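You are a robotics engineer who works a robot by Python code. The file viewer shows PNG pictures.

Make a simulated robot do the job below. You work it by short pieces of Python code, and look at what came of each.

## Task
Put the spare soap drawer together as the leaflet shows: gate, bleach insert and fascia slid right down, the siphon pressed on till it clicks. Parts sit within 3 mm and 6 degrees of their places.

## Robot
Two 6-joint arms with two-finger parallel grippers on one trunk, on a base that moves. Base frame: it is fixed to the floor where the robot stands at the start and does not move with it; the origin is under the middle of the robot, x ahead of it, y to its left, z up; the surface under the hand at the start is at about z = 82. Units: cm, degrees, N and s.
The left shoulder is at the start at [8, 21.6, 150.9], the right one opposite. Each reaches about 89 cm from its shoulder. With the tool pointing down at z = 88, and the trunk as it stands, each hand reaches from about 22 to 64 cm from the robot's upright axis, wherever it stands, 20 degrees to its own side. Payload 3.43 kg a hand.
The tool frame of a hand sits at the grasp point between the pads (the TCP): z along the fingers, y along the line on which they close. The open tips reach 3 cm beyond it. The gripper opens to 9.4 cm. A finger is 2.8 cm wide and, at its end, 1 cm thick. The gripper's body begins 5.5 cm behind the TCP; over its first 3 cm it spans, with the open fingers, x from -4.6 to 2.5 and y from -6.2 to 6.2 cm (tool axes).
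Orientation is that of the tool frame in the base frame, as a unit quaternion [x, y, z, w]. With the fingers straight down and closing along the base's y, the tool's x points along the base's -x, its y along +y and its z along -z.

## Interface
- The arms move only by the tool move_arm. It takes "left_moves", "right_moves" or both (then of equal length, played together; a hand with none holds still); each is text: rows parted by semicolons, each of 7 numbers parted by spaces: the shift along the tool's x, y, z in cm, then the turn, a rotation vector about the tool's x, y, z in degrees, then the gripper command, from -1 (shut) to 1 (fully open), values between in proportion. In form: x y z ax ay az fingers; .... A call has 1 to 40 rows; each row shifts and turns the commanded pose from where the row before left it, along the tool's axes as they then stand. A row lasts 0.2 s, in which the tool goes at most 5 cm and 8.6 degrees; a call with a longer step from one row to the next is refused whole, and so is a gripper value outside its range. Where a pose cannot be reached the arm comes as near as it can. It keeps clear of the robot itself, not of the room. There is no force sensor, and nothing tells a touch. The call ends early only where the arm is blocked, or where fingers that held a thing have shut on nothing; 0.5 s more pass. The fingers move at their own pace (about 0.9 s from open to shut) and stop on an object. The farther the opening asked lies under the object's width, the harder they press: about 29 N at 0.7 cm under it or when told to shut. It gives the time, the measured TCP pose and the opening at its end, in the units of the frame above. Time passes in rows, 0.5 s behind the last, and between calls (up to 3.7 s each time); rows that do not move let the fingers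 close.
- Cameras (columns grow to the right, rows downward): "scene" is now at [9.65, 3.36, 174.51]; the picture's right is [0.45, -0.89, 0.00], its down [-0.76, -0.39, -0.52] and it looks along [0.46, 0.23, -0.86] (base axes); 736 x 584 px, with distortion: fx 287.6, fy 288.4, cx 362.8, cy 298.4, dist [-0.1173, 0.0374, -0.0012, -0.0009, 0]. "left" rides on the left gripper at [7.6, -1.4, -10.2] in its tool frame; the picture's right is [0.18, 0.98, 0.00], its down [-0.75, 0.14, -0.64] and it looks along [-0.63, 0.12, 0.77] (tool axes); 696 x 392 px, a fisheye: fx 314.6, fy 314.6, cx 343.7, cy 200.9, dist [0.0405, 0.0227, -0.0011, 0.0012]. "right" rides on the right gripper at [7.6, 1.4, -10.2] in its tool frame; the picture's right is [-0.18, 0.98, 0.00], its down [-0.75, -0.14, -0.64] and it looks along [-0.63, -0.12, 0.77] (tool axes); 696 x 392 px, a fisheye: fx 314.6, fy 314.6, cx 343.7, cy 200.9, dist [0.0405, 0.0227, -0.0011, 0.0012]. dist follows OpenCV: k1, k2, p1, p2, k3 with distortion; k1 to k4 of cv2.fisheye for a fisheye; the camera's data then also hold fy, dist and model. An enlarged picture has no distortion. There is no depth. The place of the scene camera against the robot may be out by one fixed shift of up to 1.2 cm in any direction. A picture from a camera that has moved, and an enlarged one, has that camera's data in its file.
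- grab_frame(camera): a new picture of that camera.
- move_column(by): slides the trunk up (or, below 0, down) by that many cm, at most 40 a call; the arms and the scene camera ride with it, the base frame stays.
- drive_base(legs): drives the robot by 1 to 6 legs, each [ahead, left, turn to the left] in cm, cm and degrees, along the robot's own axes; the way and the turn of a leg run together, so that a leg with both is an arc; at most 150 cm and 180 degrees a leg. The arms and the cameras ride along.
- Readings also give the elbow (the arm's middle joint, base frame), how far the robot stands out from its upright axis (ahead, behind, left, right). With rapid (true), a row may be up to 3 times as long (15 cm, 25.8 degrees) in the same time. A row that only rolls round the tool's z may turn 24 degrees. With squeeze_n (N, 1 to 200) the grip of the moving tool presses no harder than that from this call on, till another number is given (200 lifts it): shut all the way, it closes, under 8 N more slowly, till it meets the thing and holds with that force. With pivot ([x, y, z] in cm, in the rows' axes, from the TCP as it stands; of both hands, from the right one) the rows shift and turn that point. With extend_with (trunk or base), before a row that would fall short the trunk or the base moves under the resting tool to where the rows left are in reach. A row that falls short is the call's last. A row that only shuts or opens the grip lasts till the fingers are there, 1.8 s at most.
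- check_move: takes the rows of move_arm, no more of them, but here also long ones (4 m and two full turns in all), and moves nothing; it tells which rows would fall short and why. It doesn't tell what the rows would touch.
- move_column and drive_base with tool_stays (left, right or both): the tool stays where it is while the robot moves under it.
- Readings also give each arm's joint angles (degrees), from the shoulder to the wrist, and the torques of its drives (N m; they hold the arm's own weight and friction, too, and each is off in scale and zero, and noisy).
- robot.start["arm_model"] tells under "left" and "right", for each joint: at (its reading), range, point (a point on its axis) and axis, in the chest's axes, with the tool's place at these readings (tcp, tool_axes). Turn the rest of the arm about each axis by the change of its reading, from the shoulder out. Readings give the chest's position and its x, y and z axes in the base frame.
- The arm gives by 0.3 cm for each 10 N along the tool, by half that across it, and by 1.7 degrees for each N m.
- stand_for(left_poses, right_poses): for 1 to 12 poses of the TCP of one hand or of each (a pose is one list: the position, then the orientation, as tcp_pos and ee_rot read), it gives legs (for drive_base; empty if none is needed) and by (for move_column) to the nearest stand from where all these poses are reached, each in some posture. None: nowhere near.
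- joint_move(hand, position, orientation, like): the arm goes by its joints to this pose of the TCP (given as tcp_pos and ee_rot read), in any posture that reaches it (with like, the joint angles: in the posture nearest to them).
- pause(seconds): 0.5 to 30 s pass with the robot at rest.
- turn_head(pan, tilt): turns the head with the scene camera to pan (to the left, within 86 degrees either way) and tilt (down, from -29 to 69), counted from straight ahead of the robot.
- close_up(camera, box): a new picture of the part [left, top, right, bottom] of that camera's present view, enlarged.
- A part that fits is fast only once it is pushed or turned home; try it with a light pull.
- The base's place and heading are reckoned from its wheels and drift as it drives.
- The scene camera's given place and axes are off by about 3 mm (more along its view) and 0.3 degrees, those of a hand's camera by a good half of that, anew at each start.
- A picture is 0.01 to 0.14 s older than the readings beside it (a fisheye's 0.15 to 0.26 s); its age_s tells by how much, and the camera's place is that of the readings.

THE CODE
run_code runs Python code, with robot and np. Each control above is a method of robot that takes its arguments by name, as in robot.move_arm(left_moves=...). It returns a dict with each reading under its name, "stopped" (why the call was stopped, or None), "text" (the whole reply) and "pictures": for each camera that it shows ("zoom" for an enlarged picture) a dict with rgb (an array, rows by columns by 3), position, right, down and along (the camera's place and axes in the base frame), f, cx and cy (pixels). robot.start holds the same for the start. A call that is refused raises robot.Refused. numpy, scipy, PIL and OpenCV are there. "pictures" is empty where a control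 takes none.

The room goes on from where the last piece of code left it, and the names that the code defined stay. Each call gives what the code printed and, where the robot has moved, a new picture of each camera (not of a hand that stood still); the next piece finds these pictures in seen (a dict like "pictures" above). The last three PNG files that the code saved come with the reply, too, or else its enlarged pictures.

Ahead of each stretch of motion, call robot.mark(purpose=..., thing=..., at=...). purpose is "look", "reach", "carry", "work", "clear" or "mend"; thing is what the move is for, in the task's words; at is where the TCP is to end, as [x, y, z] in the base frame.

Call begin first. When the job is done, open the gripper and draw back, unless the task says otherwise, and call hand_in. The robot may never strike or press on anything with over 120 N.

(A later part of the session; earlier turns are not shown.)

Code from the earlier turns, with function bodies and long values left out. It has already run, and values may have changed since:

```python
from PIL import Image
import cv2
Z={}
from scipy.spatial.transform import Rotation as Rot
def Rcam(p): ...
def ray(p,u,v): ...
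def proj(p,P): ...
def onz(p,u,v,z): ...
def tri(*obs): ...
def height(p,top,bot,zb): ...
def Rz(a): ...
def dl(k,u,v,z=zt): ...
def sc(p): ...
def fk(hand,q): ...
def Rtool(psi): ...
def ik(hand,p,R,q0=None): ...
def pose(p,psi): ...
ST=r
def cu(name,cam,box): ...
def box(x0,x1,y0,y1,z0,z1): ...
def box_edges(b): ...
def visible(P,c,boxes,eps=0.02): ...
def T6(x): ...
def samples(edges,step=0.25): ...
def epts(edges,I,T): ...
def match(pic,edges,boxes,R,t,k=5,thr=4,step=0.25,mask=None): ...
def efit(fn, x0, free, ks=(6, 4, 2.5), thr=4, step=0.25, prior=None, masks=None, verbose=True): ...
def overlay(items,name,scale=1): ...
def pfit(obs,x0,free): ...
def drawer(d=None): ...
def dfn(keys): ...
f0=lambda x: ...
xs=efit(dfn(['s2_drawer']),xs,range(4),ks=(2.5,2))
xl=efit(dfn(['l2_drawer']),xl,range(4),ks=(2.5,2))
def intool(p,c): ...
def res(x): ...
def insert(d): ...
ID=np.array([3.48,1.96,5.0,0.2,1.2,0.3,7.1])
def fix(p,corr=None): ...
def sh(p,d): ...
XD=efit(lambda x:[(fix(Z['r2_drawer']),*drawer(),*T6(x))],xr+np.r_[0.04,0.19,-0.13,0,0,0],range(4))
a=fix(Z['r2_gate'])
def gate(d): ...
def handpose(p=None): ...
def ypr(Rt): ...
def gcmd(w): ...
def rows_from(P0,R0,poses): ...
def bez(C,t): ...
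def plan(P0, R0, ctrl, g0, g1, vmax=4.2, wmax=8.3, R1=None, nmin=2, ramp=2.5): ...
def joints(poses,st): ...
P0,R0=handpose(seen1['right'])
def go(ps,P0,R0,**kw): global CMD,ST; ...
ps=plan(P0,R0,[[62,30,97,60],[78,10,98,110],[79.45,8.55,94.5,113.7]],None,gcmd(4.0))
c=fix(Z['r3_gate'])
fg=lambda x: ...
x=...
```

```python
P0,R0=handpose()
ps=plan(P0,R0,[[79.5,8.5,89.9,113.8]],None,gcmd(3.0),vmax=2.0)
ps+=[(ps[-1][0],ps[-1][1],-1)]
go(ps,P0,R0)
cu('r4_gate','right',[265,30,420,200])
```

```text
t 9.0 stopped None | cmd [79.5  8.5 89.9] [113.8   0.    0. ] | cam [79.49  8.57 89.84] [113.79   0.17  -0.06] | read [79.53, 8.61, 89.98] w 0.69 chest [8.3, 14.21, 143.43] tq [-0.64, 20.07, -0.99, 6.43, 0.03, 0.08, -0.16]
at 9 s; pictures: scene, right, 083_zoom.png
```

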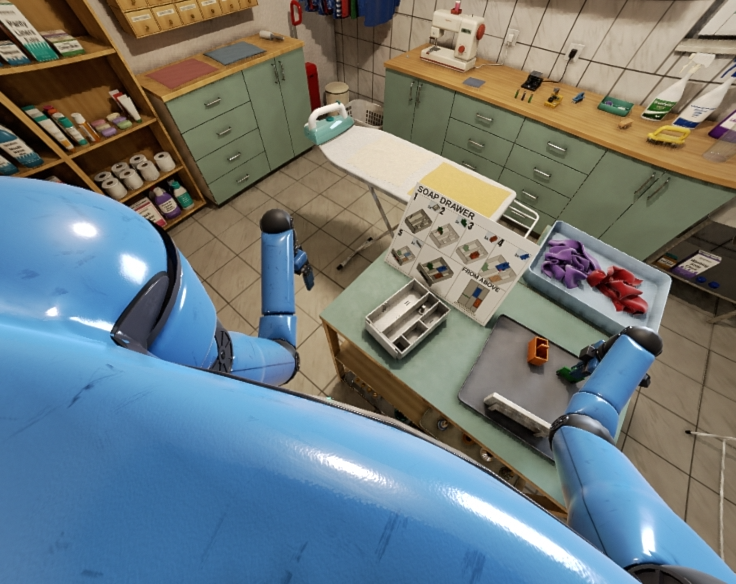

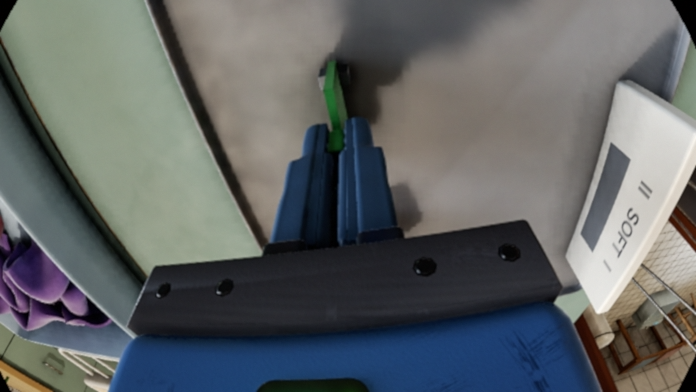

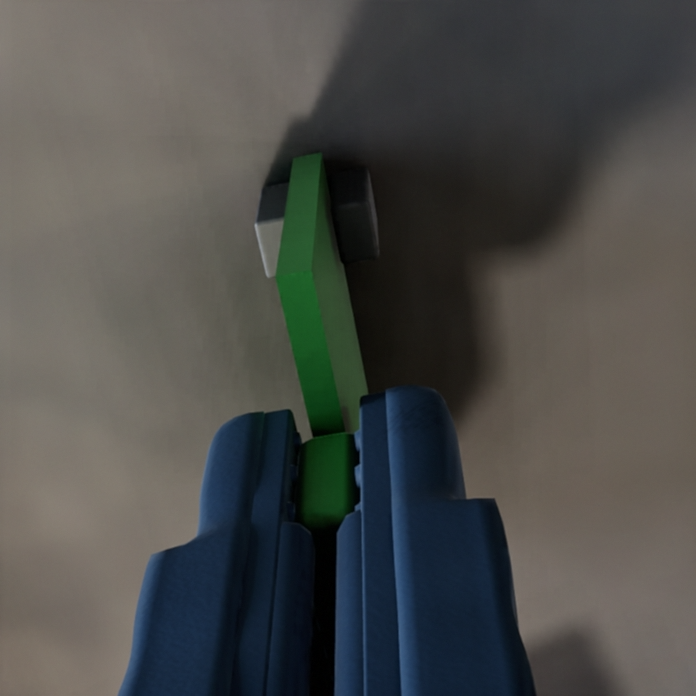

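```python
def planp(P0,R0,wps,rad,g,vmax=4.2,wmax=8.3,R1=None,ramp=3.0):
    y0=ypr(R0)[0];W=[np.r_[P0,y0]]+[np.array(c,float) for c in wps];X=[W[0]]
    def line(a,b): return [a+(b-a)*t for t in np.linspace(0,1,40)[1:]]
    for i in range(1,len(W)-1):
        la=np.linalg.norm((W[i]-W[i-1])[:3]);lb=np.linalg.norm((W[i+1]-W[i])[:3]);ra,rb=rad[i-1]
        A=W[i]+(W[i-1]-W[i])*ra/la;B=W[i]+(W[i+1]-W[i])*rb/lb
        X+=line(X[-1],A);X+=[bez([A,W[i],B],t) for t in np.linspace(0,1,40)[1:]]
    X+=line(X[-1],W[-1]);X=np.array(X);dX=np.diff(X,axis=0)
    cost=np.r_[0,np.cumsum(np.maximum(np.linalg.norm(dX[:,:3],axis=1)/vmax,np.abs(dX[:,3])/wmax)+1e-9)]
    n=2
    while True:
        w=np.minimum(1,np.minimum(np.arange(n)+1,n-np.arange(n))/ramp)
        if w.sum()>=cost[-1]: break
        n+=1
    s=np.cumsum(w)/w.sum();out=[]
    e0=Rot.from_matrix(Rtool(y0).T@R0).as_rotvec();e1=np.zeros(3) if R1 is None else Rot.from_matrix(Rtool(W[-1][3]).T@R1).as_rotvec()
    for f in s:
        x=np.array([np.interp(f*cost[-1],cost,X[:,j]) for j in range(4)])
        out.append((x[:3],Rtool(x[3])@Rot.from_rotvec(e0*(1-f)+e1*f).as_matrix(),g(f) if callable(g) else g))
    return out
def dw(u,w,z,x=None):
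    R,t=T6(XD if x is None else x);return R@np.array([u,w,z])+t
tg=dw(7.97,4.44,0);print(tg)
P0,R0=handpose()
ps=planp(P0,R0,[[P0[0],P0[1],98.5,113.8],[tg[0],tg[1],98.0,101],[tg[0],tg[1],96.3,101]],[(5,5),(5,1.6)],-1)
print(joints(ps,ST).round(1))
robot.mark(purpose='carry',thing='gate',at=[float(tg[0]),float(tg[1]),89.8])
go(ps,P0,R0)
```

```text
[44.07 53.89 81.92]
[[  79.5    8.6   91.2  113.8   24.1   30.5   61.8    0.   -92.5 -105.     0. ]
 [  79.5    8.6   93.9  113.8   24.    30.3   67.     0.   -97.5 -105.     0. ]
 [  78.5    9.8   97.5  113.4   22.6   29.5   74.9    0.  -104.5 -103.2    0. ]
 [  76.1   12.9   98.5  112.6   18.7   26.8   80.9    0.  -107.9  -98.4    0. ]
 [  73.6   16.1   98.4  111.7   14.4   24.4   84.9    0.  -109.3  -93.2    0. ]
 [  71.1   19.3   98.4  110.8    9.9   22.4   87.8    0.  -110.4  -87.8    0. ]
 [  68.6   22.5   98.3  109.9    5.1   21.    90.     0.1 -111.1  -82.1    0. ]
 [  66.1   25.7   98.3  109.     0.2   20.1   91.2    0.1 -111.4  -76.3    0. ]
 [  63.6   28.9   98.3  108.1   -4.8   19.8   91.7    0.1 -111.5  -70.4    0. ]
 [  61.1   32.1   98.2  107.2   -9.7   20.    91.3    0.1 -111.3  -64.6    0. ]
 [  58.6   35.3   98.2  106.3  -14.7   20.7   90.1    0.1 -110.9  -58.7    0. ]
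 [  56.1   38.5   98.2  105.4  -19.4   22.    88.     0.  -110.1  -53.1    0. ]
 [  53.6   41.7   98.1  104.4  -24.    23.9   85.1    0.  -109.   -47.6    0. ]
 [  51.1   44.9   98.1  103.5  -28.4   26.2   81.3    0.  -107.5  -42.3    0. ]
 [  48.6   48.1   98.1  102.6  -32.5   29.2   76.4    0.  -105.6  -37.3    0. ]
 [  46.1   51.3   98.   101.7  -36.3   32.7   70.3    0.  -103.   -32.6    0. ]
 [  44.5   53.3   97.4  101.2  -38.6   35.2   64.8    0.  -100.   -29.7    0. ]
 [  44.1   53.9   96.3  101.   -39.2   35.9   61.6    0.   -97.6  -29.     0. ]]
t 13.1 stopped None | cmd [44.07 53.89 96.3 ] [101.   0.   0.] | cam [43.9  53.95 96.34] [101.2    0.05   0.05] | read [43.81, 53.85, 96.4] w 0.69 chest [8.32, 14.22, 143.43] tq [-0.71, 20.88, -0.73, 7.01, 0.14, 0.01, -0.17]
at 13 s; pictures: scene, right
```

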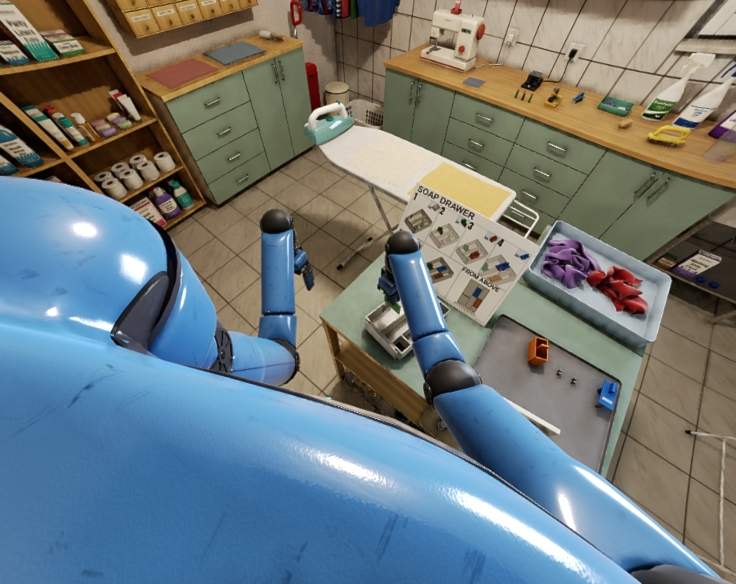

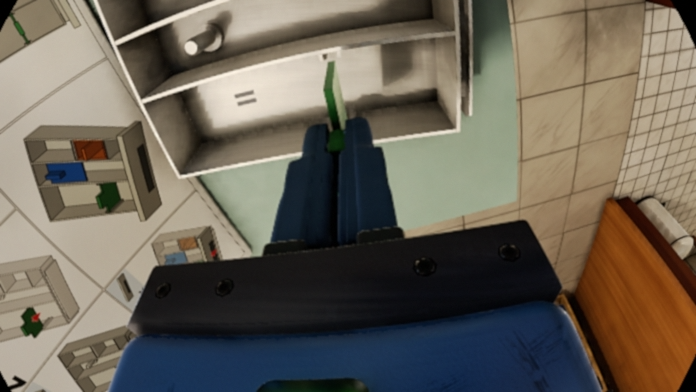

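```python
cu('r5_drawer','right',[95,0,490,190]);cu('r5_gate','right',[280,20,400,140]);cu('l5_gate','left',[0,90,80,200]);cu('s5_gate','scene',[370,285,420,330])
p=fix(Z['r5_drawer'])
x=efit(lambda x:[(p,*drawer(),*T6(x))],XD,range(4),ks=(5,3,2));print(x,XD)
x6=efit(lambda x:[(p,*drawer(),*T6(x))],x,range(6),ks=(2,));print(x6)
overlay([(p,*drawer(),*T6(x)),(fix(Z['r5_gate']),*drawer(),*T6(x))],'o.png')
def save(k,n=None): Image.fromarray(Z[k]['rgb']).save((n or k)+'.png')
save('l5_gate');save('s5_gate')
```

```text
n [831] med|r| 0.26
[37.13 48.06 81.72 11.06  0.    0.  ] [37.09 48.01 81.92 10.99  0.    0.  ]
n [830] med|r| 0.25
[37.13 48.07 81.7  11.06  0.11 -0.11]
at 13 s; pictures: o.png, l5_gate.png, s5_gate.png
```

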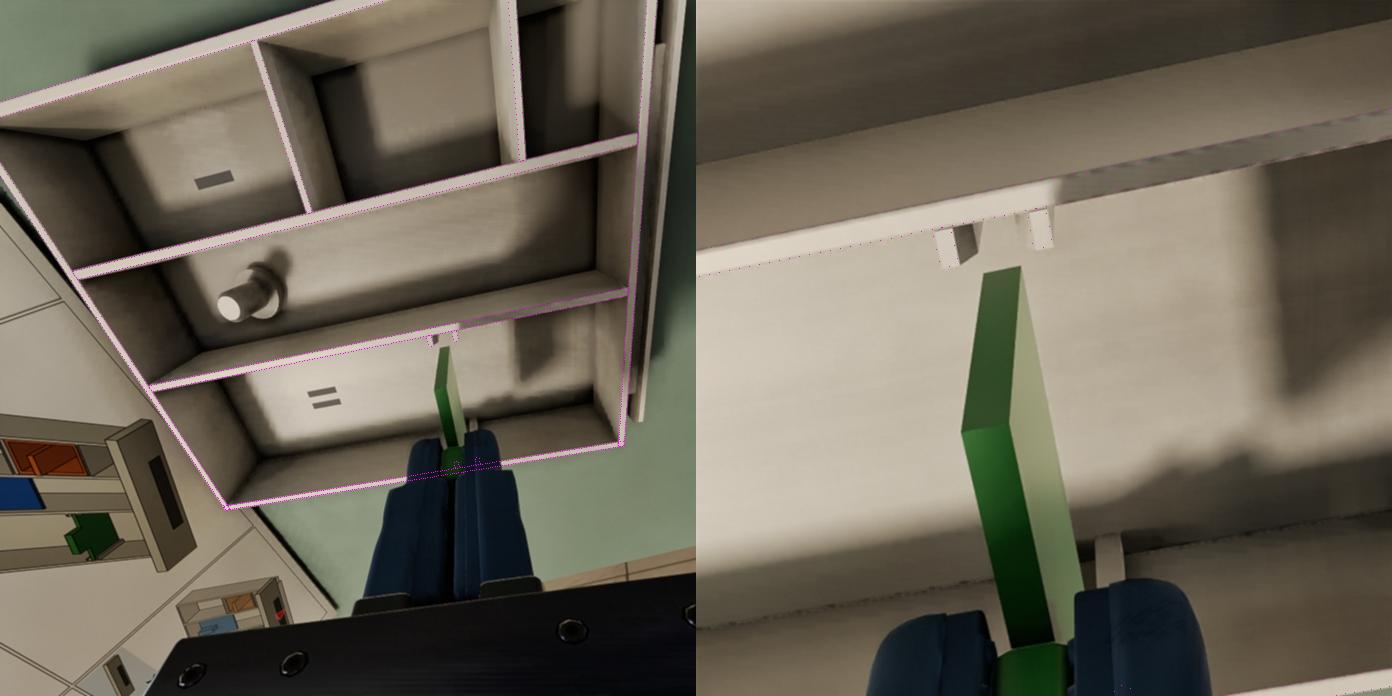

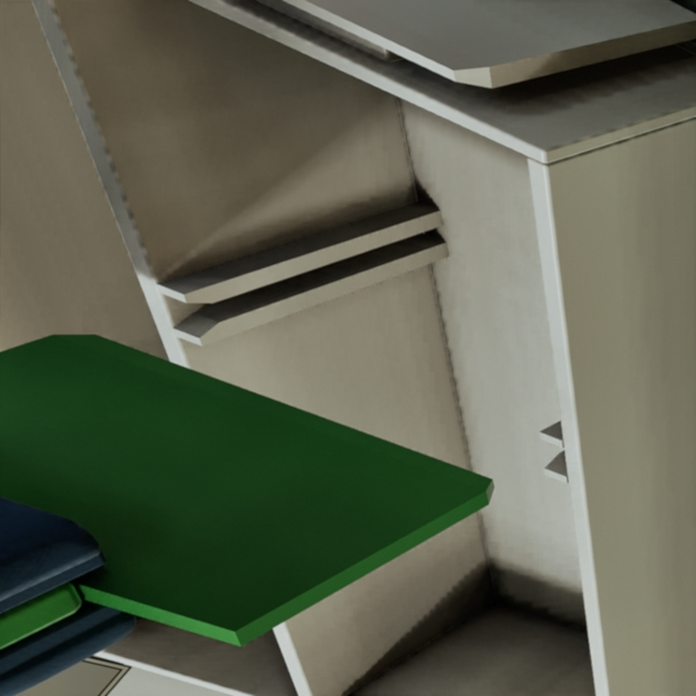

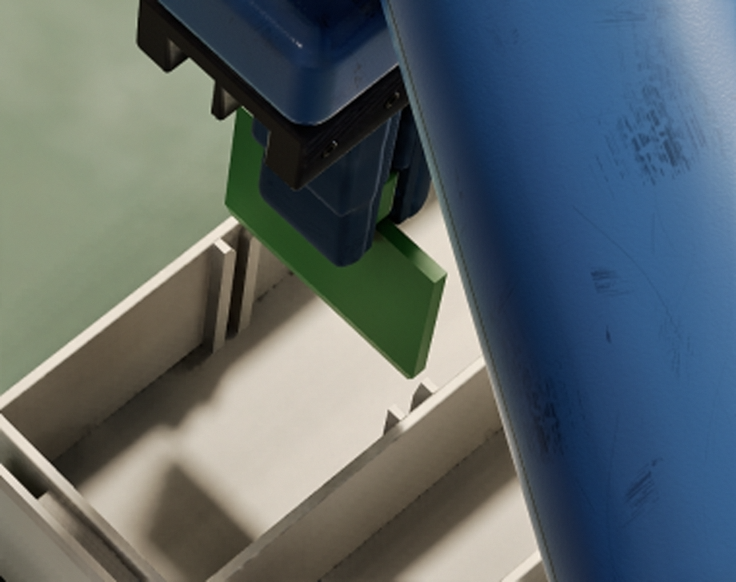

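```python
def toframe(p,R,t):
    q=dict(p);q['position']=(np.array(p['position'])-t)@R;M=R.T@Rcam(p);q['right'],q['down'],q['along']=M.T;return q
def colormask(p,k=9):
    h=cv2.cvtColor(p['rgb'],cv2.COLOR_RGB2HSV);bad=((h[...,1]>115)&(h[...,2]>25))
    bad=cv2.morphologyEx(bad.astype(np.uint8),cv2.MORPH_OPEN,np.ones((5,5),np.uint8))
    return cv2.dilate(bad,np.ones((k,k),np.uint8))==0
def indrawer(pics,x0,free=range(6),ks=(5,3,2)):
    ps_=[dict(p,mask=colormask(p)) for p in pics]
    x=efit(lambda x:[(p,*drawer(),*T6(x)) for p in ps_],x0,free,ks=ks,step=0.15);print(' drawer',x)
    return [toframe(p,*T6(x)) for p in pics],x
cu('l5_drawer','left',[0,30,110,240]);cu('s5_drawer','scene',[358,272,460,365])
(pr0,pr),XR=indrawer([fix(Z['r5_drawer']),fix(Z['r5_gate'])],x)
(pl0,pl),XL=indrawer([Z['l5_drawer'],Z['l5_gate']],xl,ks=(4,3,2,2))
(ps0,ps1),XS=indrawer([Z['s5_drawer'],Z['s5_gate']],xs,free=range(4),ks=(3,2))
print('near top front',tri((pr,313,425),(ps1,437,283)),'near top back',tri((pr,265,431),(ps1,447,274)))
print('near low front',tri((pr,325,266),(pl,52,336),(ps1,416,377)))
def gate2(d):
    hw,ht,H,cw,ch=d;E=[]
    for s in (-ht,ht):
        V=[np.array([s,y,z]) for y,z in ((-hw,H),(-hw,ch),(-hw+cw,0),(hw-cw,0),(hw,ch),(hw,H))]
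        E+=[(V[i],V[(i+1)%6]) for i in range(6)]
    E+=[(np.array([-ht,y,z]),np.array([ht,y,z])) for y in (-hw,hw) for z in (ch,H)]
    return E,[box(-ht,ht,-hw,hw,ch,H),box(-ht,ht,-hw+cw,hw-cw,0,H),box(-1.5,1.5,-1.45,1.45,H-0.55,H+8)]
fg=lambda x:[(p,*gate2(x[6:]),*T6(x)) for p in (pr,pl,ps1)]
x0=pfit([(pr,(-0.2,-3.17,5.05),(313,425)),(pr,(0.2,-3.17,5.05),(265,431)),(pr,(-0.2,-3.17,0.45),(325,266)),(pl,(-0.2,-3.17,0.45),(52,336)),(pl,(-0.2,3.17,5.05),(236,632)),(ps1,(-0.2,-3.17,5.05),(437,283))],[7.9,4.4,7,0,0,0],range(4));print(x0)
xg=efit(fg,np.r_[x0,3.17,0.2,5.05,0.25,0.45],range(11),ks=(8,5,3,2),thr=2,step=0.1);print(xg)
overlay(fg(xg)+[(pl,*drawer(),np.eye(3),np.zeros(3)),(ps1,*drawer(),np.eye(3),np.zeros(3))],'o.png')
```

```text
n [1386, 118] med|r| 0.26
 drawer [37.13 48.07 81.7  11.05  0.09 -0.09]
n [954, 315] med|r| 0.5
 drawer [37.49 48.   81.42 10.91  0.25 -0.15]
n [858, 308] med|r| 0.25
 drawer [37.23 49.27 82.68 10.84  0.    0.  ]
near top front (array([ 7.59,  1.27, 12.08]), [0.06, 0.06]) near top back (array([ 8.01,  1.33, 11.89]), [0.05, 0.05])
near low front (array([7.59, 1.24, 7.65]), [0.04, 0.05, 0.06])
pt res [ 0.2 -1.2 -0.3 -0.4 -0.2  0.4  4.7 -3.2 -4.5  1.4 -1.9 -5.2]
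[ 7.91  4.44  7.15 -2.5   0.    0.  ]
n [132, 208, 179] med|r| 0.26
[ 7.79  4.49  7.29 -0.35 -0.51  0.18  3.23  0.2   5.02  0.18  0.32]
at 13 s; pictures: none, as the robot has not moved
```

View /workdir/runs/start0/o.png

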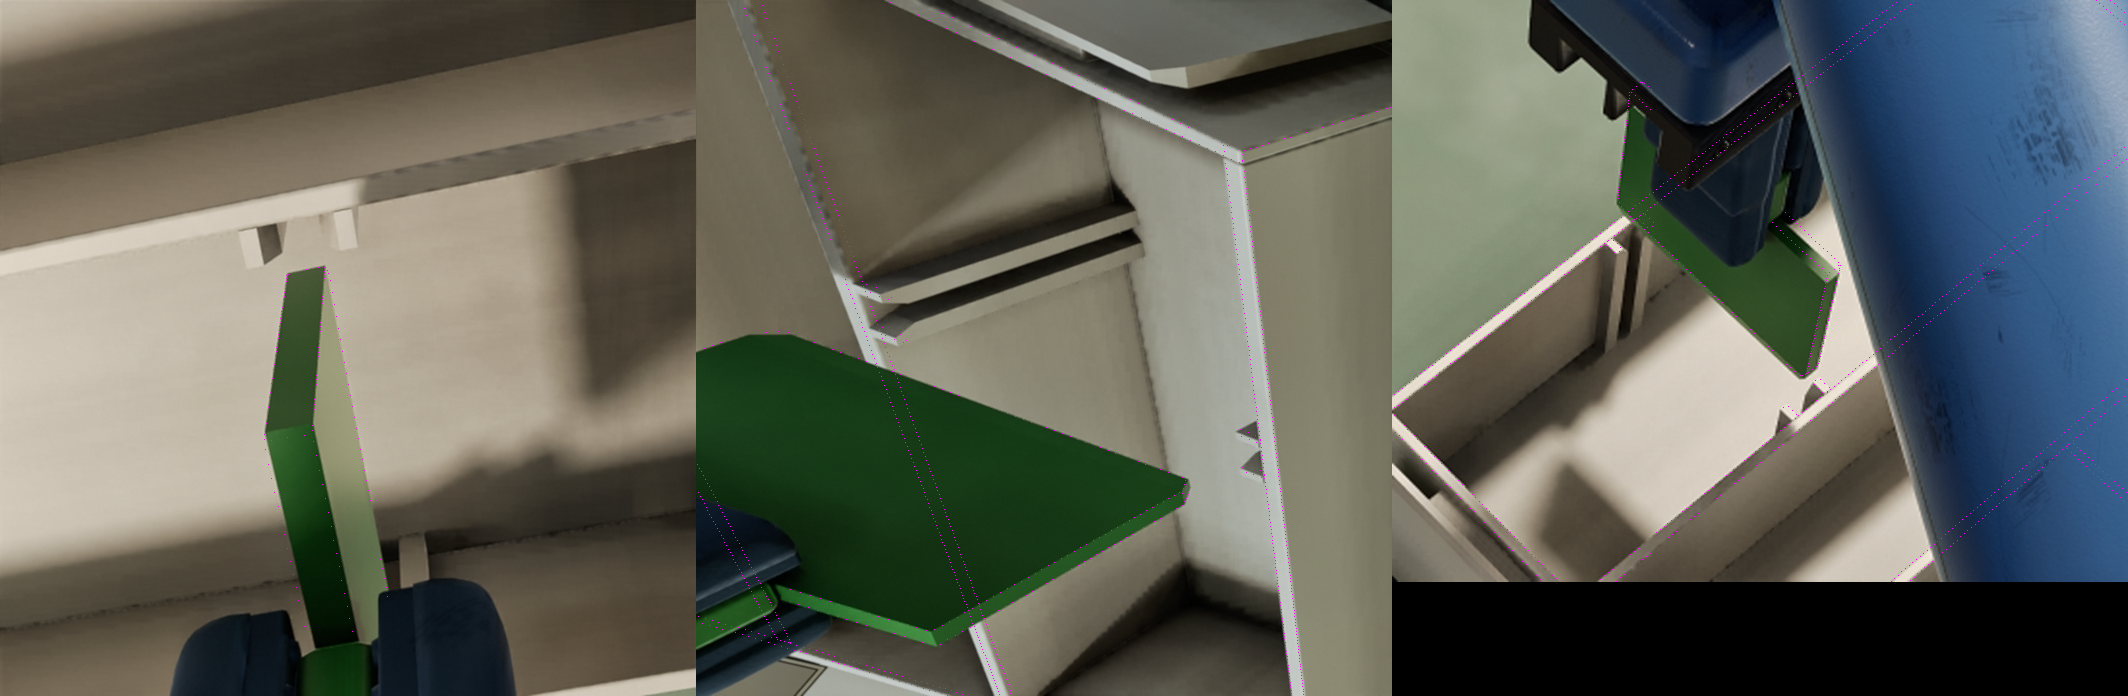

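```python
p=Z['l5_gate'];q=Z['l2_drawer']
xl2=pfit([(p,(0,7.97,5.7),(546,151)),(p,(7.31,1.19,5.7),(157,284)),(p,(7.31,1.6,5.7),(184,294)),(p,(8.41,1.19,5.7),(173,328)),(p,(8.63,1.6,5.7),(202,346)),(p,(7.31,7.28,5.7),(539,431)),(p,(8.41,7.28,5.7),(544,469)),(p,(0.28,7.69,5.7),(528,158)),
 (q,(21.93,7.97,5.7),(305,688)),(q,(0,7.97,0),(346,479)),(q,(0.28,-3.44,5.7),(4,375))],xl,range(4));print(xl2)
(pl0,pl),XL=indrawer([Z['l5_drawer'],Z['l5_gate']],xl2,ks=(2,2,1.5))
xg=efit(fg,xg,range(11),ks=(8,5,3,2),thr=2,step=0.1);print(xg)
overlay([fg(xg)[1],(pl,*drawer(),np.eye(3),np.zeros(3)),(pl0,*drawer(),np.eye(3),np.zeros(3))],'o2.png')
```

```text
pt res [-1.1  2.8  0.7 -0.6  1.8  0.3  0.7 -0.6  1.9  0.1 -0.6 -0.2 -0.6 -2.  -0.5  0.5 -2.5  0.8  1.3 -0.8 -5.2 -1.9]
[37.24 48.14 81.73 10.62  0.    0.  ]
n [1037, 410] med|r| 0.49
 drawer [37.   48.26 81.9  10.68  0.07  0.17]
n [173, 189, 215] med|r| 0.4
[ 7.77  4.48  7.16  0.27 -0.   -0.22  3.2   0.2   5.17  0.19  0.34]
at 13 s; pictures: o2.png
```

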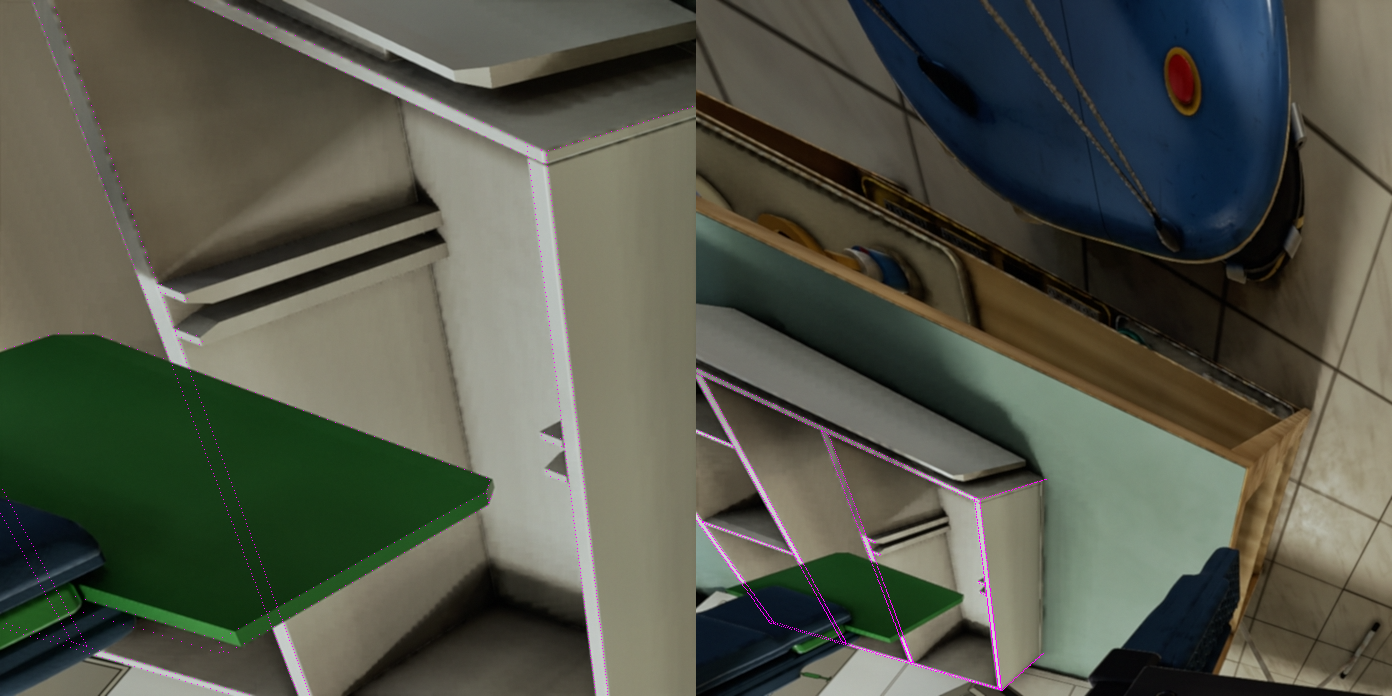

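```python
P0,R0=handpose()
Rd,td=T6(XR)
# gate pose in the tool frame
Rg,tgt=T6(np.r_[7.78,4.48,7.2,0,0,0]);G_t=(R0.T@(Rd@tgt+td-P0),R0.T@Rd@Rg);print(G_t[0])
tg=P0+Rz(11.05)@np.array([0.19,-0.04,-1.25])
ps=plan(P0,R0,[[*tg,101.1]],None,-1,vmax=1.0)
go(ps,P0,R0)
def held(Ht,name,box=[95,0,490,190],ks=(5,3,2)):
    global XR
    p=fix(cu(name,'right',box));P,R=handpose(Z[name])
    (q,),XR=indrawer([p],XR,ks=ks);Rd,td=T6(XR)
    pos=Rd.T@(P+R@Ht[0]-td);ang=Rot.from_matrix(Rd.T@R@Ht[1]).as_euler('xyz',degrees=True)[[2,0,1]]
    print(' part in drawer',pos,ang);return np.r_[pos,ang],q
xg1,q=held(G_t,'r6',[70,0,510,210])
cu('l6','left',[0,90,80,200]);pl=toframe(Z['l6'],*T6(XL))
overlay([(pl,*gate2(xg[6:]),*T6(xg1)),(q,*drawer(),np.eye(3),np.zeros(3))],'o3.png')
```

```text
[-0.01 -0.    7.42]
t 13.9 stopped None | cmd [44.1  53.94 95.09] [101.1   0.    0. ] | cam [44.14 53.95 95.11] [101.26   0.26   0.13] | read [44.07, 53.82, 95.18] w 0.69 chest [8.29, 14.22, 143.43] tq [-0.49, 21.24, -1.02, 6.49, 0.0, 0.16, -0.19]
n [1512] med|r| 0.25
 drawer [37.14 48.06 81.65 11.06 -0.11  0.04]
 part in drawer [7.97 4.41 6.05] [0.04 0.13 0.08]
at 14 s; pictures: scene, right, o3.png
```

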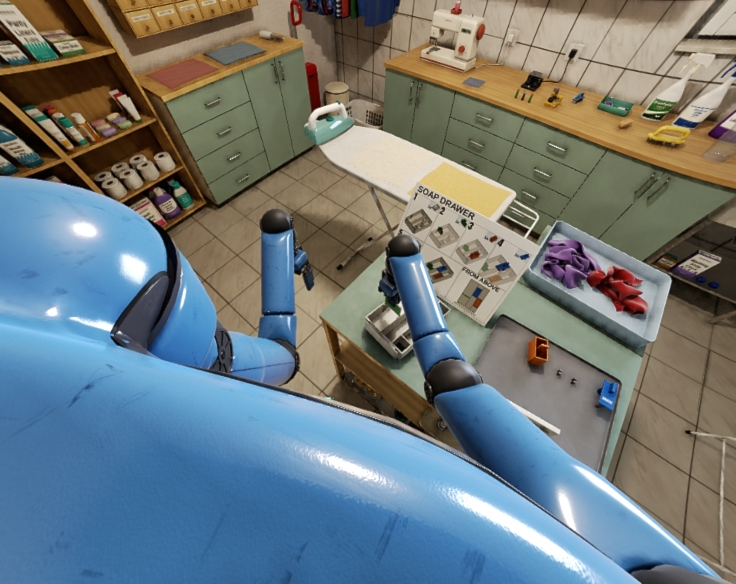

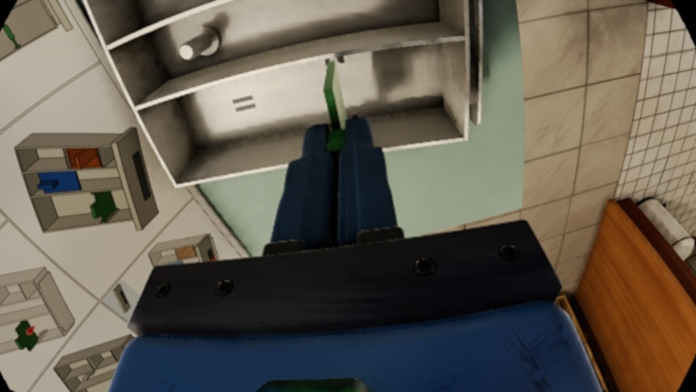

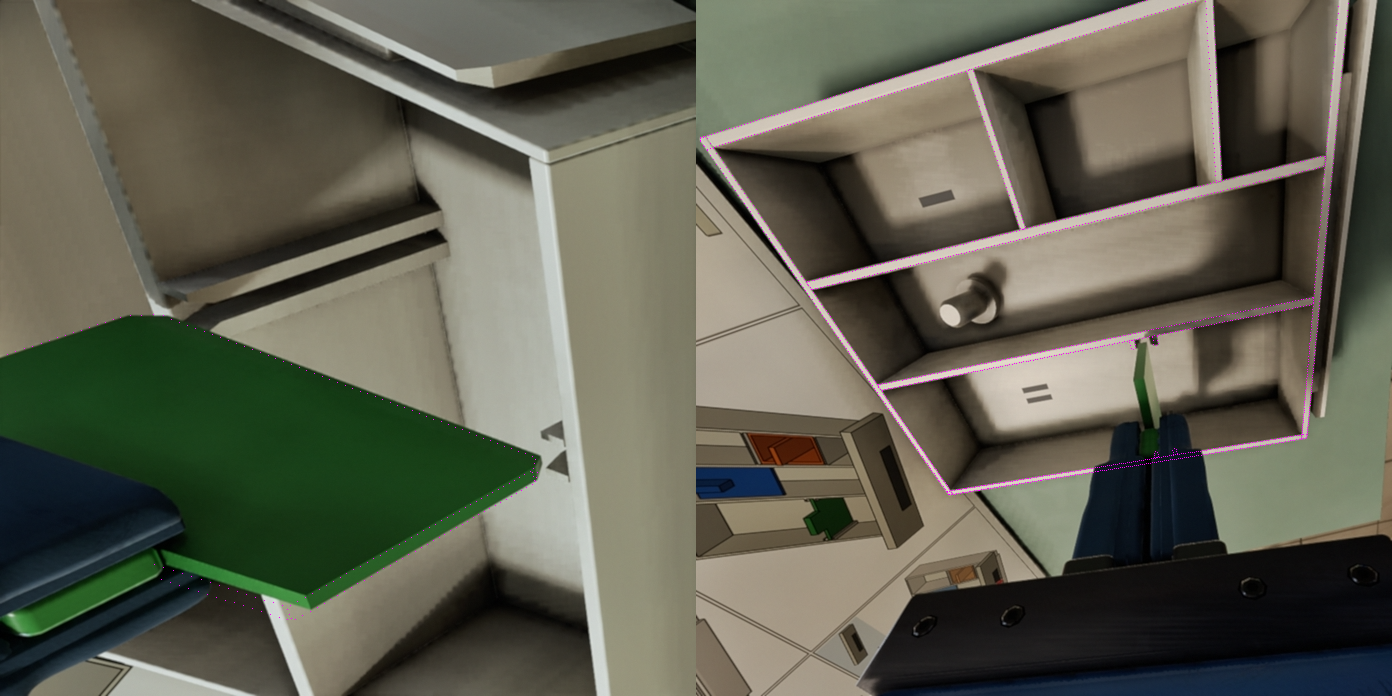

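```python
def straight(d,g,vmax=1.0,dpsi=0,extra=0,**kw):
    P0,R0=handpose();y=ypr(R0)[0]
    ps=plan(P0,R0,[[*(P0+np.array(d)),y+dpsi]],None,g,vmax=vmax,R1=Rz(dpsi)@R0)
    ps+=[ps[-1]]*extra
    return go(ps,P0,R0,**kw)
straight([0,0.02,-5.85],-1,vmax=0.9)
xg1,q=held(G_t,'r7',[30,0,560,240])
cu('l7','left',[0,70,90,180]);pl=toframe(Z['l7'],*T6(XL))
cu('r7g','right',[270,20,410,160]);pr=toframe(fix(Z['r7g']),*T6(XR))
overlay([(pl,*gate2(xg[6:]),*T6(xg1)),(pl,*drawer(),np.eye(3),np.zeros(3)),(pr,*drawer(),np.eye(3),np.zeros(3)),(pr,*gate2(xg[6:]),*T6(xg1))],'o4.png')
```

```text
t 16.0 stopped None | cmd [44.14 53.97 89.26] [101.26   0.26   0.13] | cam [44.17 54.02 89.81] [101.23   0.08   0.18] | read [44.19, 53.89, 89.9] w 0.69 chest [7.99, 13.97, 143.5] tq [-1.21, 17.59, -0.69, 4.16, 0.09, 0.68, -0.17]
n [1363] med|r| 0.26
 drawer [37.18 48.07 81.77 11.05 -0.13 -0.11]
 part in drawer [7.99 4.48 0.62] [0.02 0.09 0.05]
at 16 s; pictures: scene, right, o4.png
```

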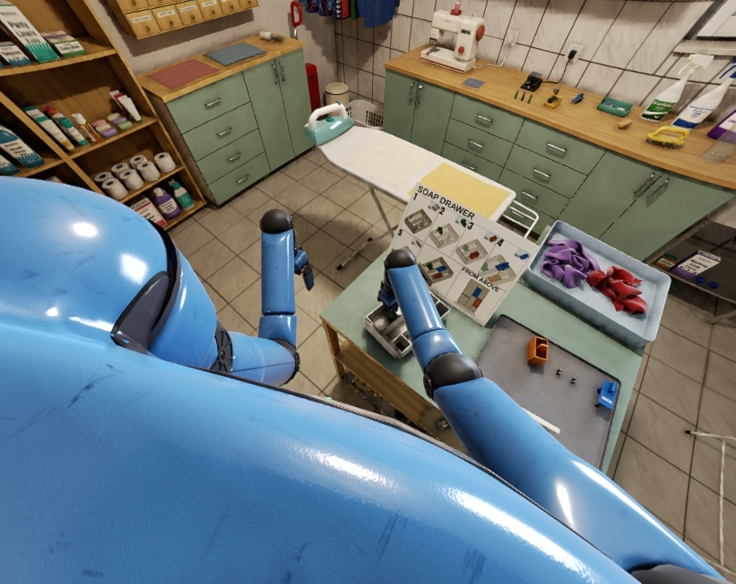

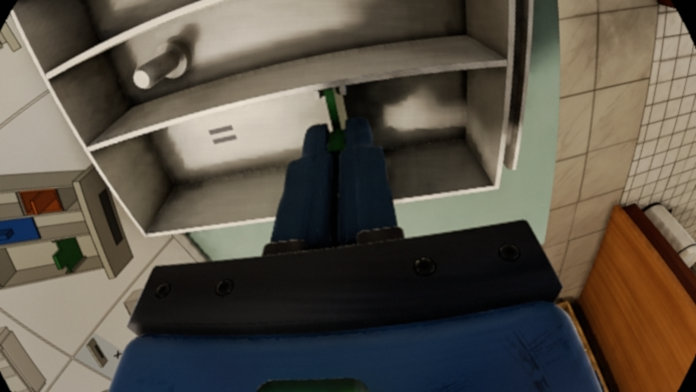

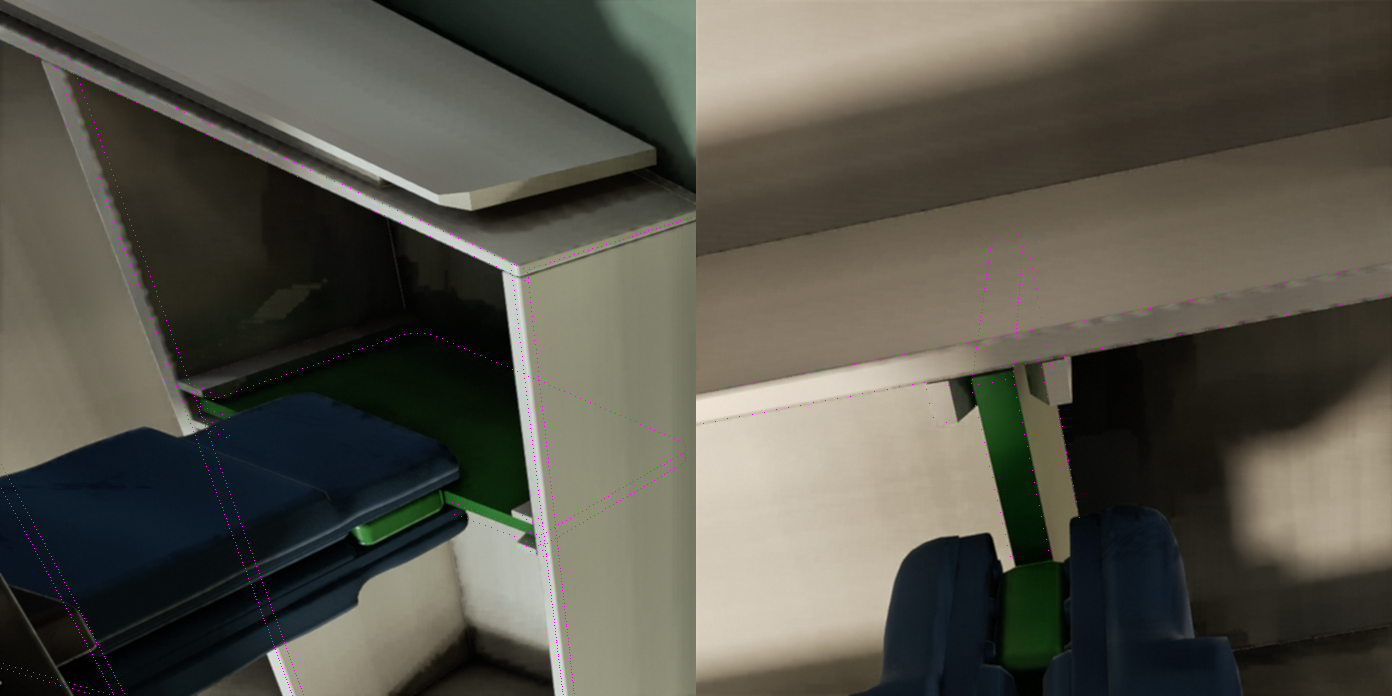

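```python
X0=np.array([37.077,48.475,82.0,11.054,0,0])
dc=toframe(Z['d_c'],*T6(X0))
cu('r7f','right',[120,20,260,160]);pf=toframe(fix(Z['r7f']),*T6(XR))
```

```text
at 16 s; pictures: 111_zoom.png
```

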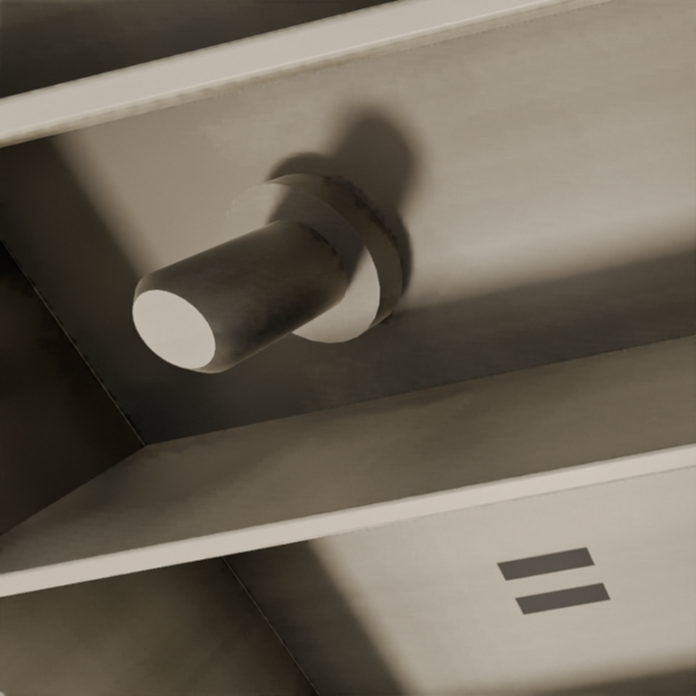

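```python
print('mark',tri((dc,618,281),(pf,497,563)),tri((dc,632,208),(pf,587,547)),tri((dc,684,208),(pf,610,599)))
print('floor corner',tri((dc,450,463),(pf,147,445)))
print('post top',tri((dc,398,388),(pf,174,329)))
def circ(c,r,n=24):
    a=np.linspace(0,2*np.pi,n+1);V=np.c_[c[0]+r*np.cos(a),c[1]+r*np.sin(a),np.full(n+1,c[2])];return [(V[i],V[i+1]) for i in range(n)]
def sil(c,r,z0,z1,cam):
    d=np.array(cam[:2])-c[:2];D=np.linalg.norm(d);a0=np.arctan2(d[1],d[0]);da=np.arccos(min(1,r/D));E=[]
    for a in (a0-da,a0+da):
        p=c[:2]+r*np.array([np.cos(a),np.sin(a)]);E.append((np.r_[p,z0],np.r_[p,z1]))
    return E
def post(x,p):
    c=x[:2];E=circ([*c,x[2]],x[3])+sil(c,x[4],x[5],x[2]-0.3,p['position'])+circ([*c,x[5]],x[6],36)
    h=x[4]*0.7;return E,[box(c[0]-h,c[0]+h,c[1]-h,c[1]+h,0,x[2])]
fp=lambda x:[(p,*post(x,p),np.eye(3),np.zeros(3)) for p in (dc,pf)]
xp=efit(fp,[16.9,-1.2,4.65,0.46,0.6,1.3,1.15],range(7),ks=(12,8,4,2),thr=1.5,step=0.1);print(xp)
overlay(fp(xp),'o5.png')
```

```text
mark (array([17.01,  4.1 ,  0.28]), [0.01, 0.01]) (array([15.04,  3.95,  0.67]), [0.01, 0.01]) (array([15.22,  5.15,  0.35]), [0.01, 0.01])
floor corner (array([22.05,  1.04,  0.05]), [0.02, 0.02])
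post top (array([17.04, -1.18,  4.4 ]), [0.0, 0.0])
n [102, 103] med|r| 0.23
[16.93 -1.2   4.56  0.46  0.59  1.38  1.05]
at 16 s; pictures: o5.png
```

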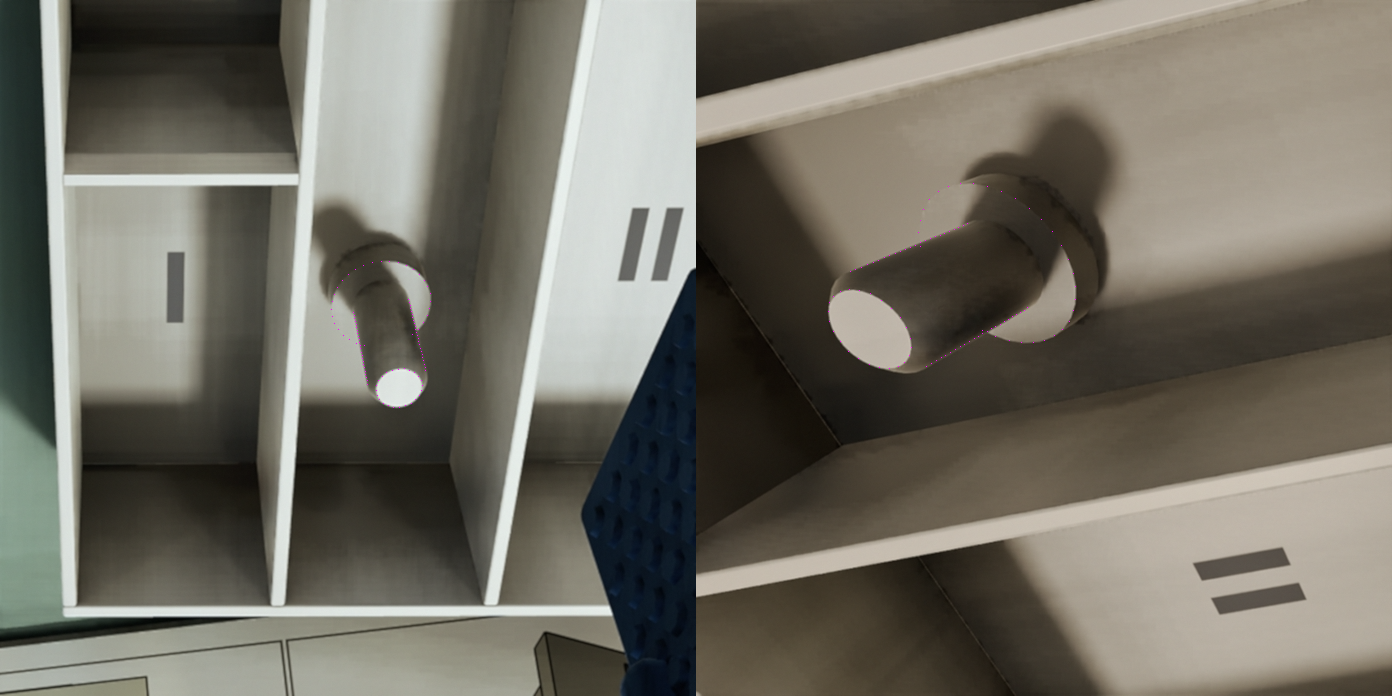

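```python
def onvert(p,u,v,xy):
    o,d=ray(p,u,v);t=((np.array(xy)-o[:2])@d[:2])/(d[:2]@d[:2]);return o+t*d
print(onvert(dc,450,463,(21.656,0.911)),onvert(pf,147,445,(21.656,0.911)))
fr=toframe(fix(Z['f_r']),*T6(XD))
print(tri((dc,618,281),(pf,497,563),(fr,343,94)),tri((dc,684,208),(pf,610,599),(fr,425,24)))
print('gate top',onvert(pr,317,369,(7.77,1.3)))
xx=efit(lambda x:[(pr,*gate2(xg[6:]),*T6(x))],xg1,[0],ks=(4,2),thr=2,step=0.1);print(xx)
```

```text
[21.65  0.94  0.6 ] [21.65  0.92  0.5 ]
(array([16.76,  3.96,  0.74]), [0.01, 0.05, 0.06]) (array([15.11,  5.07,  0.56]), [0.02, 0.02, 0.0])
gate top [7.81 1.29 5.51]
n [50] med|r| 0.28
[7.97 4.48 0.62 0.02 0.09 0.05]
at 16 s; pictures: none, as the robot has not moved
```

```python
P0,R0=handpose()
robot.mark(purpose='clear',thing='gate',at=[float(P0[0]),float(P0[1]),94.0])
g=gcmd(3.2)
ps=[(P0,R0,g)]+plan(P0,R0,[[P0[0],P0[1],94.0,ypr(R0)[0]]],None,g,vmax=2.5)
go(ps,P0,R0)
cu('r8','right',[70,0,510,210]);cu('r8g','right',[270,30,410,170])
P0,R0=handpose()
robot.mark(purpose='reach',thing='bleach insert',at=[76.4,19.3,90.2])
ps=plan(P0,R0,[[52,45,97,106],[72,24,97,128],[76.4,19.3,94.3,130.3]],None,g,ramp=3)
print(joints(ps,ST)[:,8].round(1))
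go(ps,P0,R0)
cu('r9','right',[260,20,440,190])
```

```text
t 17.8 stopped None | cmd [44.17 54.02 94.  ] [101.23   0.     0.  ] | cam [44.14 53.94 93.46] [100.96  -0.01  -0.14] | read [44.18, 53.79, 93.65] w 3.17 chest [8.24, 14.25, 143.29] tq [-0.55, 21.49, -0.32, 6.22, 0.06, 0.13, -0.19]
[ -94.2  -97.  -100.2 -102.5 -104.2 -105.4 -106.  -106.2 -105.9 -105.2 -103.8 -101.8  -99.9  -98.6]
t 21.2 stopped None | cmd [76.4 19.3 94.3] [130.3   0.    0. ] | cam [76.38 19.25 94.24] [130.26  -0.21   0.09] | read [76.57, 19.15, 94.28] w 3.17 chest [8.23, 14.22, 143.29] tq [-1.48, 19.31, -0.33, 6.42, -0.11, 0.05, -0.14]
at 21 s; pictures: scene, right, 116_zoom.png, 117_zoom.png, 122_zoom.png
```

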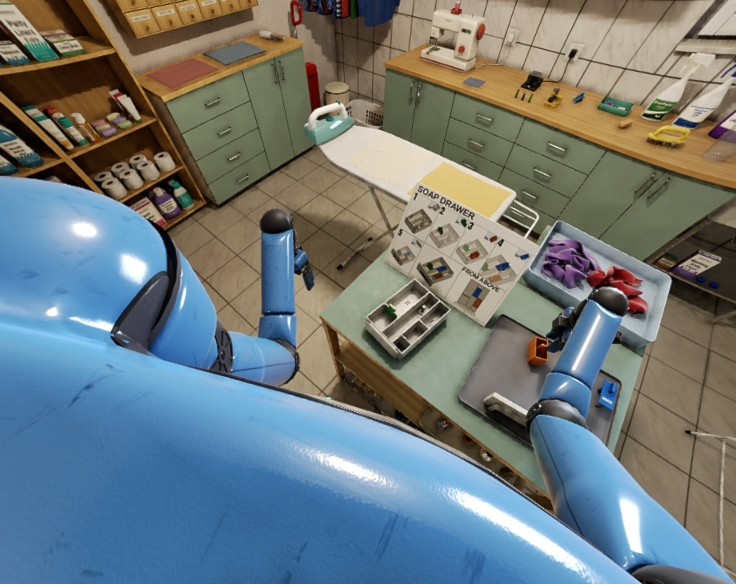

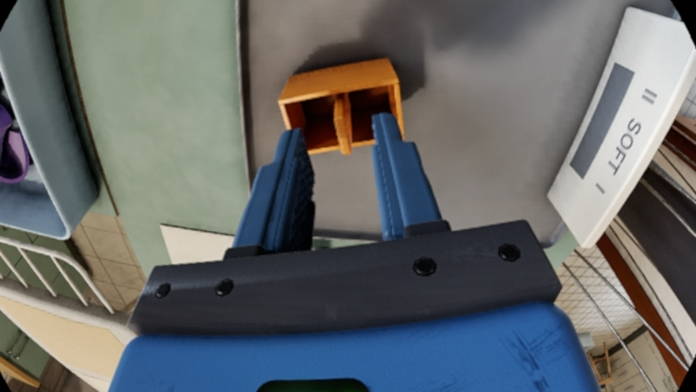

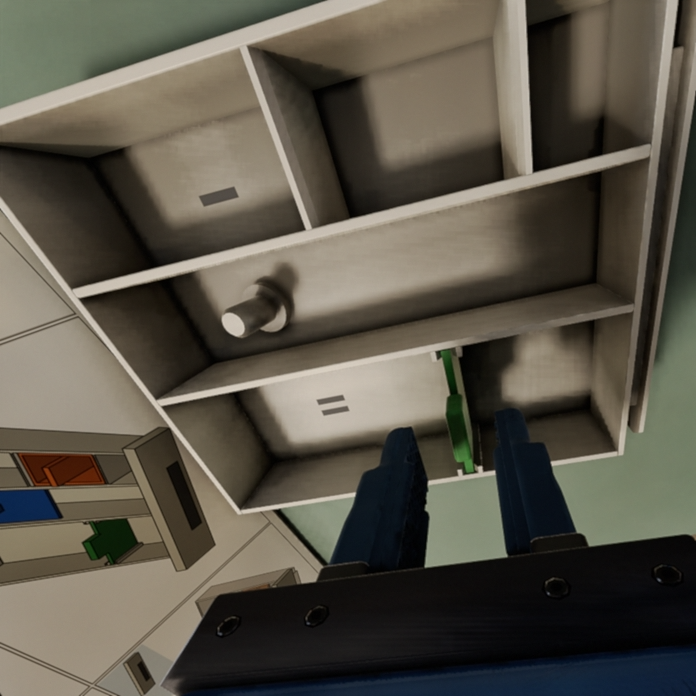

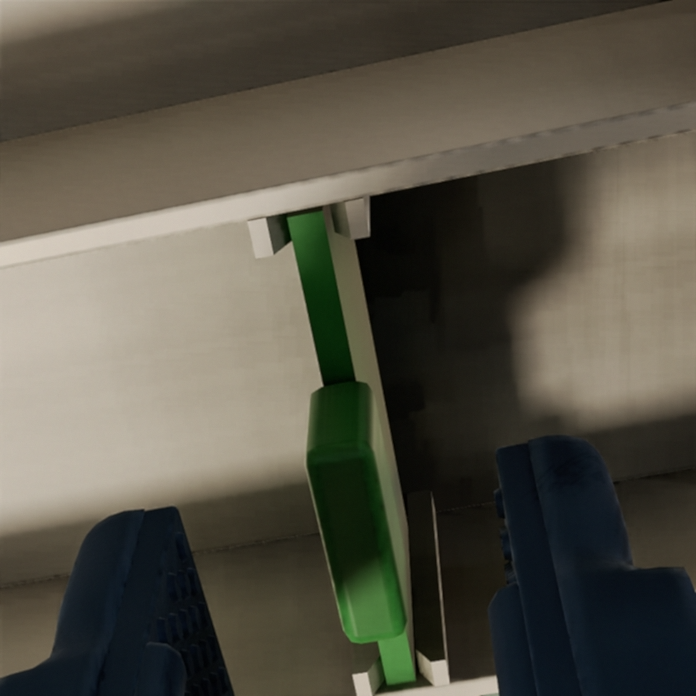

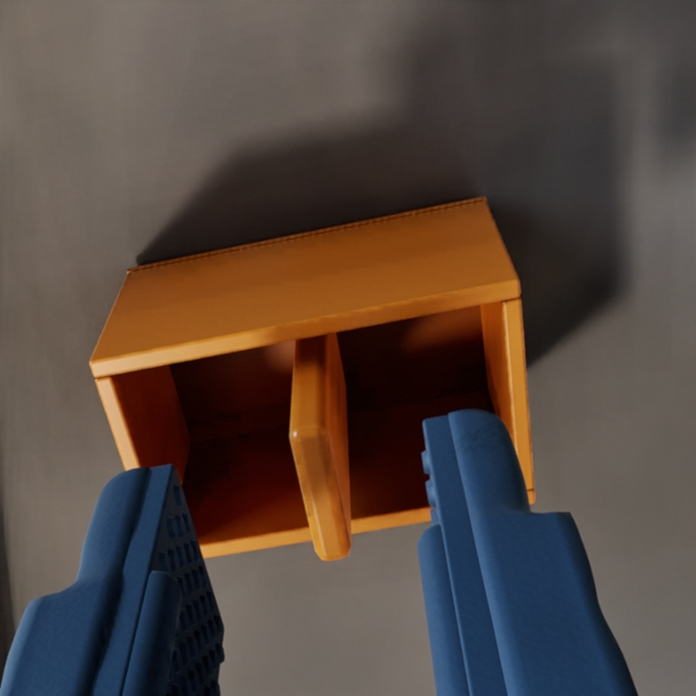

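```python
p9=fix(Z['r9']);p2=fix(Z['r2_parts']);p3=fix(Z['r3_ins'])
def insert(d):
    hl,hw,H,w,tw,tt,TH=d
    B=[box(-hl,-hl+w,-hw,hw,0,H),box(hl-w,hl,-hw,hw,0,H),box(-hl,hl,-hw,-hw+w,0,H),box(-hl,hl,hw-w,hw,0,H),box(-tt,tt,-tw,tw,0,TH)]
    E=box_edges(box(-hl,hl,-hw,hw,0,H))+[e for e in box_edges(box(-hl+w,hl-w,-hw+w,hw-w,0,H)) if e[0][2]==H and e[1][2]==H]+box_edges(B[4])
    return E,B
x0=pfit([(p9,(3.48,-1.96,5),(89,361)),(p9,(-3.48,-1.96,5),(520,279)),(p9,(-3.48,1.96,5),(535,504)),(p9,(3.48,-1.96,0),(128,268)),(p9,(-3.48,-1.96,0),(485,196)),
 (p2,(-3.48,1.96,5),(503,346)),(p2,(-3.48,-1.96,5),(433,368)),(p2,(3.48,1.96,5),(628,457)),(p2,(3.48,-1.96,5),(566,475))],[76.4,19.3,82.3,40.5,0,0],range(4));print(x0)
fi=lambda x:[(p9,*insert(x[6:13]),*T6(x)),(sh(p2,x[13:16]),*insert(x[6:13]),*T6(x)),(sh(p3,x[16:19]),*insert(x[6:13]),*T6(x))]
xi=efit(fi,np.r_[x0,ID,np.zeros(6)],[0,1,2,3]+list(range(6,19)),ks=(6,4,3,2),thr=2,step=0.1,prior=lambda x:x[13:]*10);print(xi)
XI=xi[:6];ID=xi[6:13]
overlay(fi(xi)[:2],'o6.png')
```

```text
pt res [-1.8  2.1 -1.1  2.1 -0.3  0.8  2.8 -3.1 -2.  -1.7 -2.  -2.9 -0.2 -1.4 -0.5 -0.5 -1.1 -0.6]
[76.18 19.52 82.49 40.46  0.    0.  ]
n [680, 760, 313] med|r| 0.42
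[76.16 19.53 82.57 40.66  0.    0.    3.48  1.97  4.81  0.28  1.11  0.28  6.98 -0.02 -0.01 -0.13 -0.08  0.14 -0.09]
at 21 s; pictures: o6.png
```

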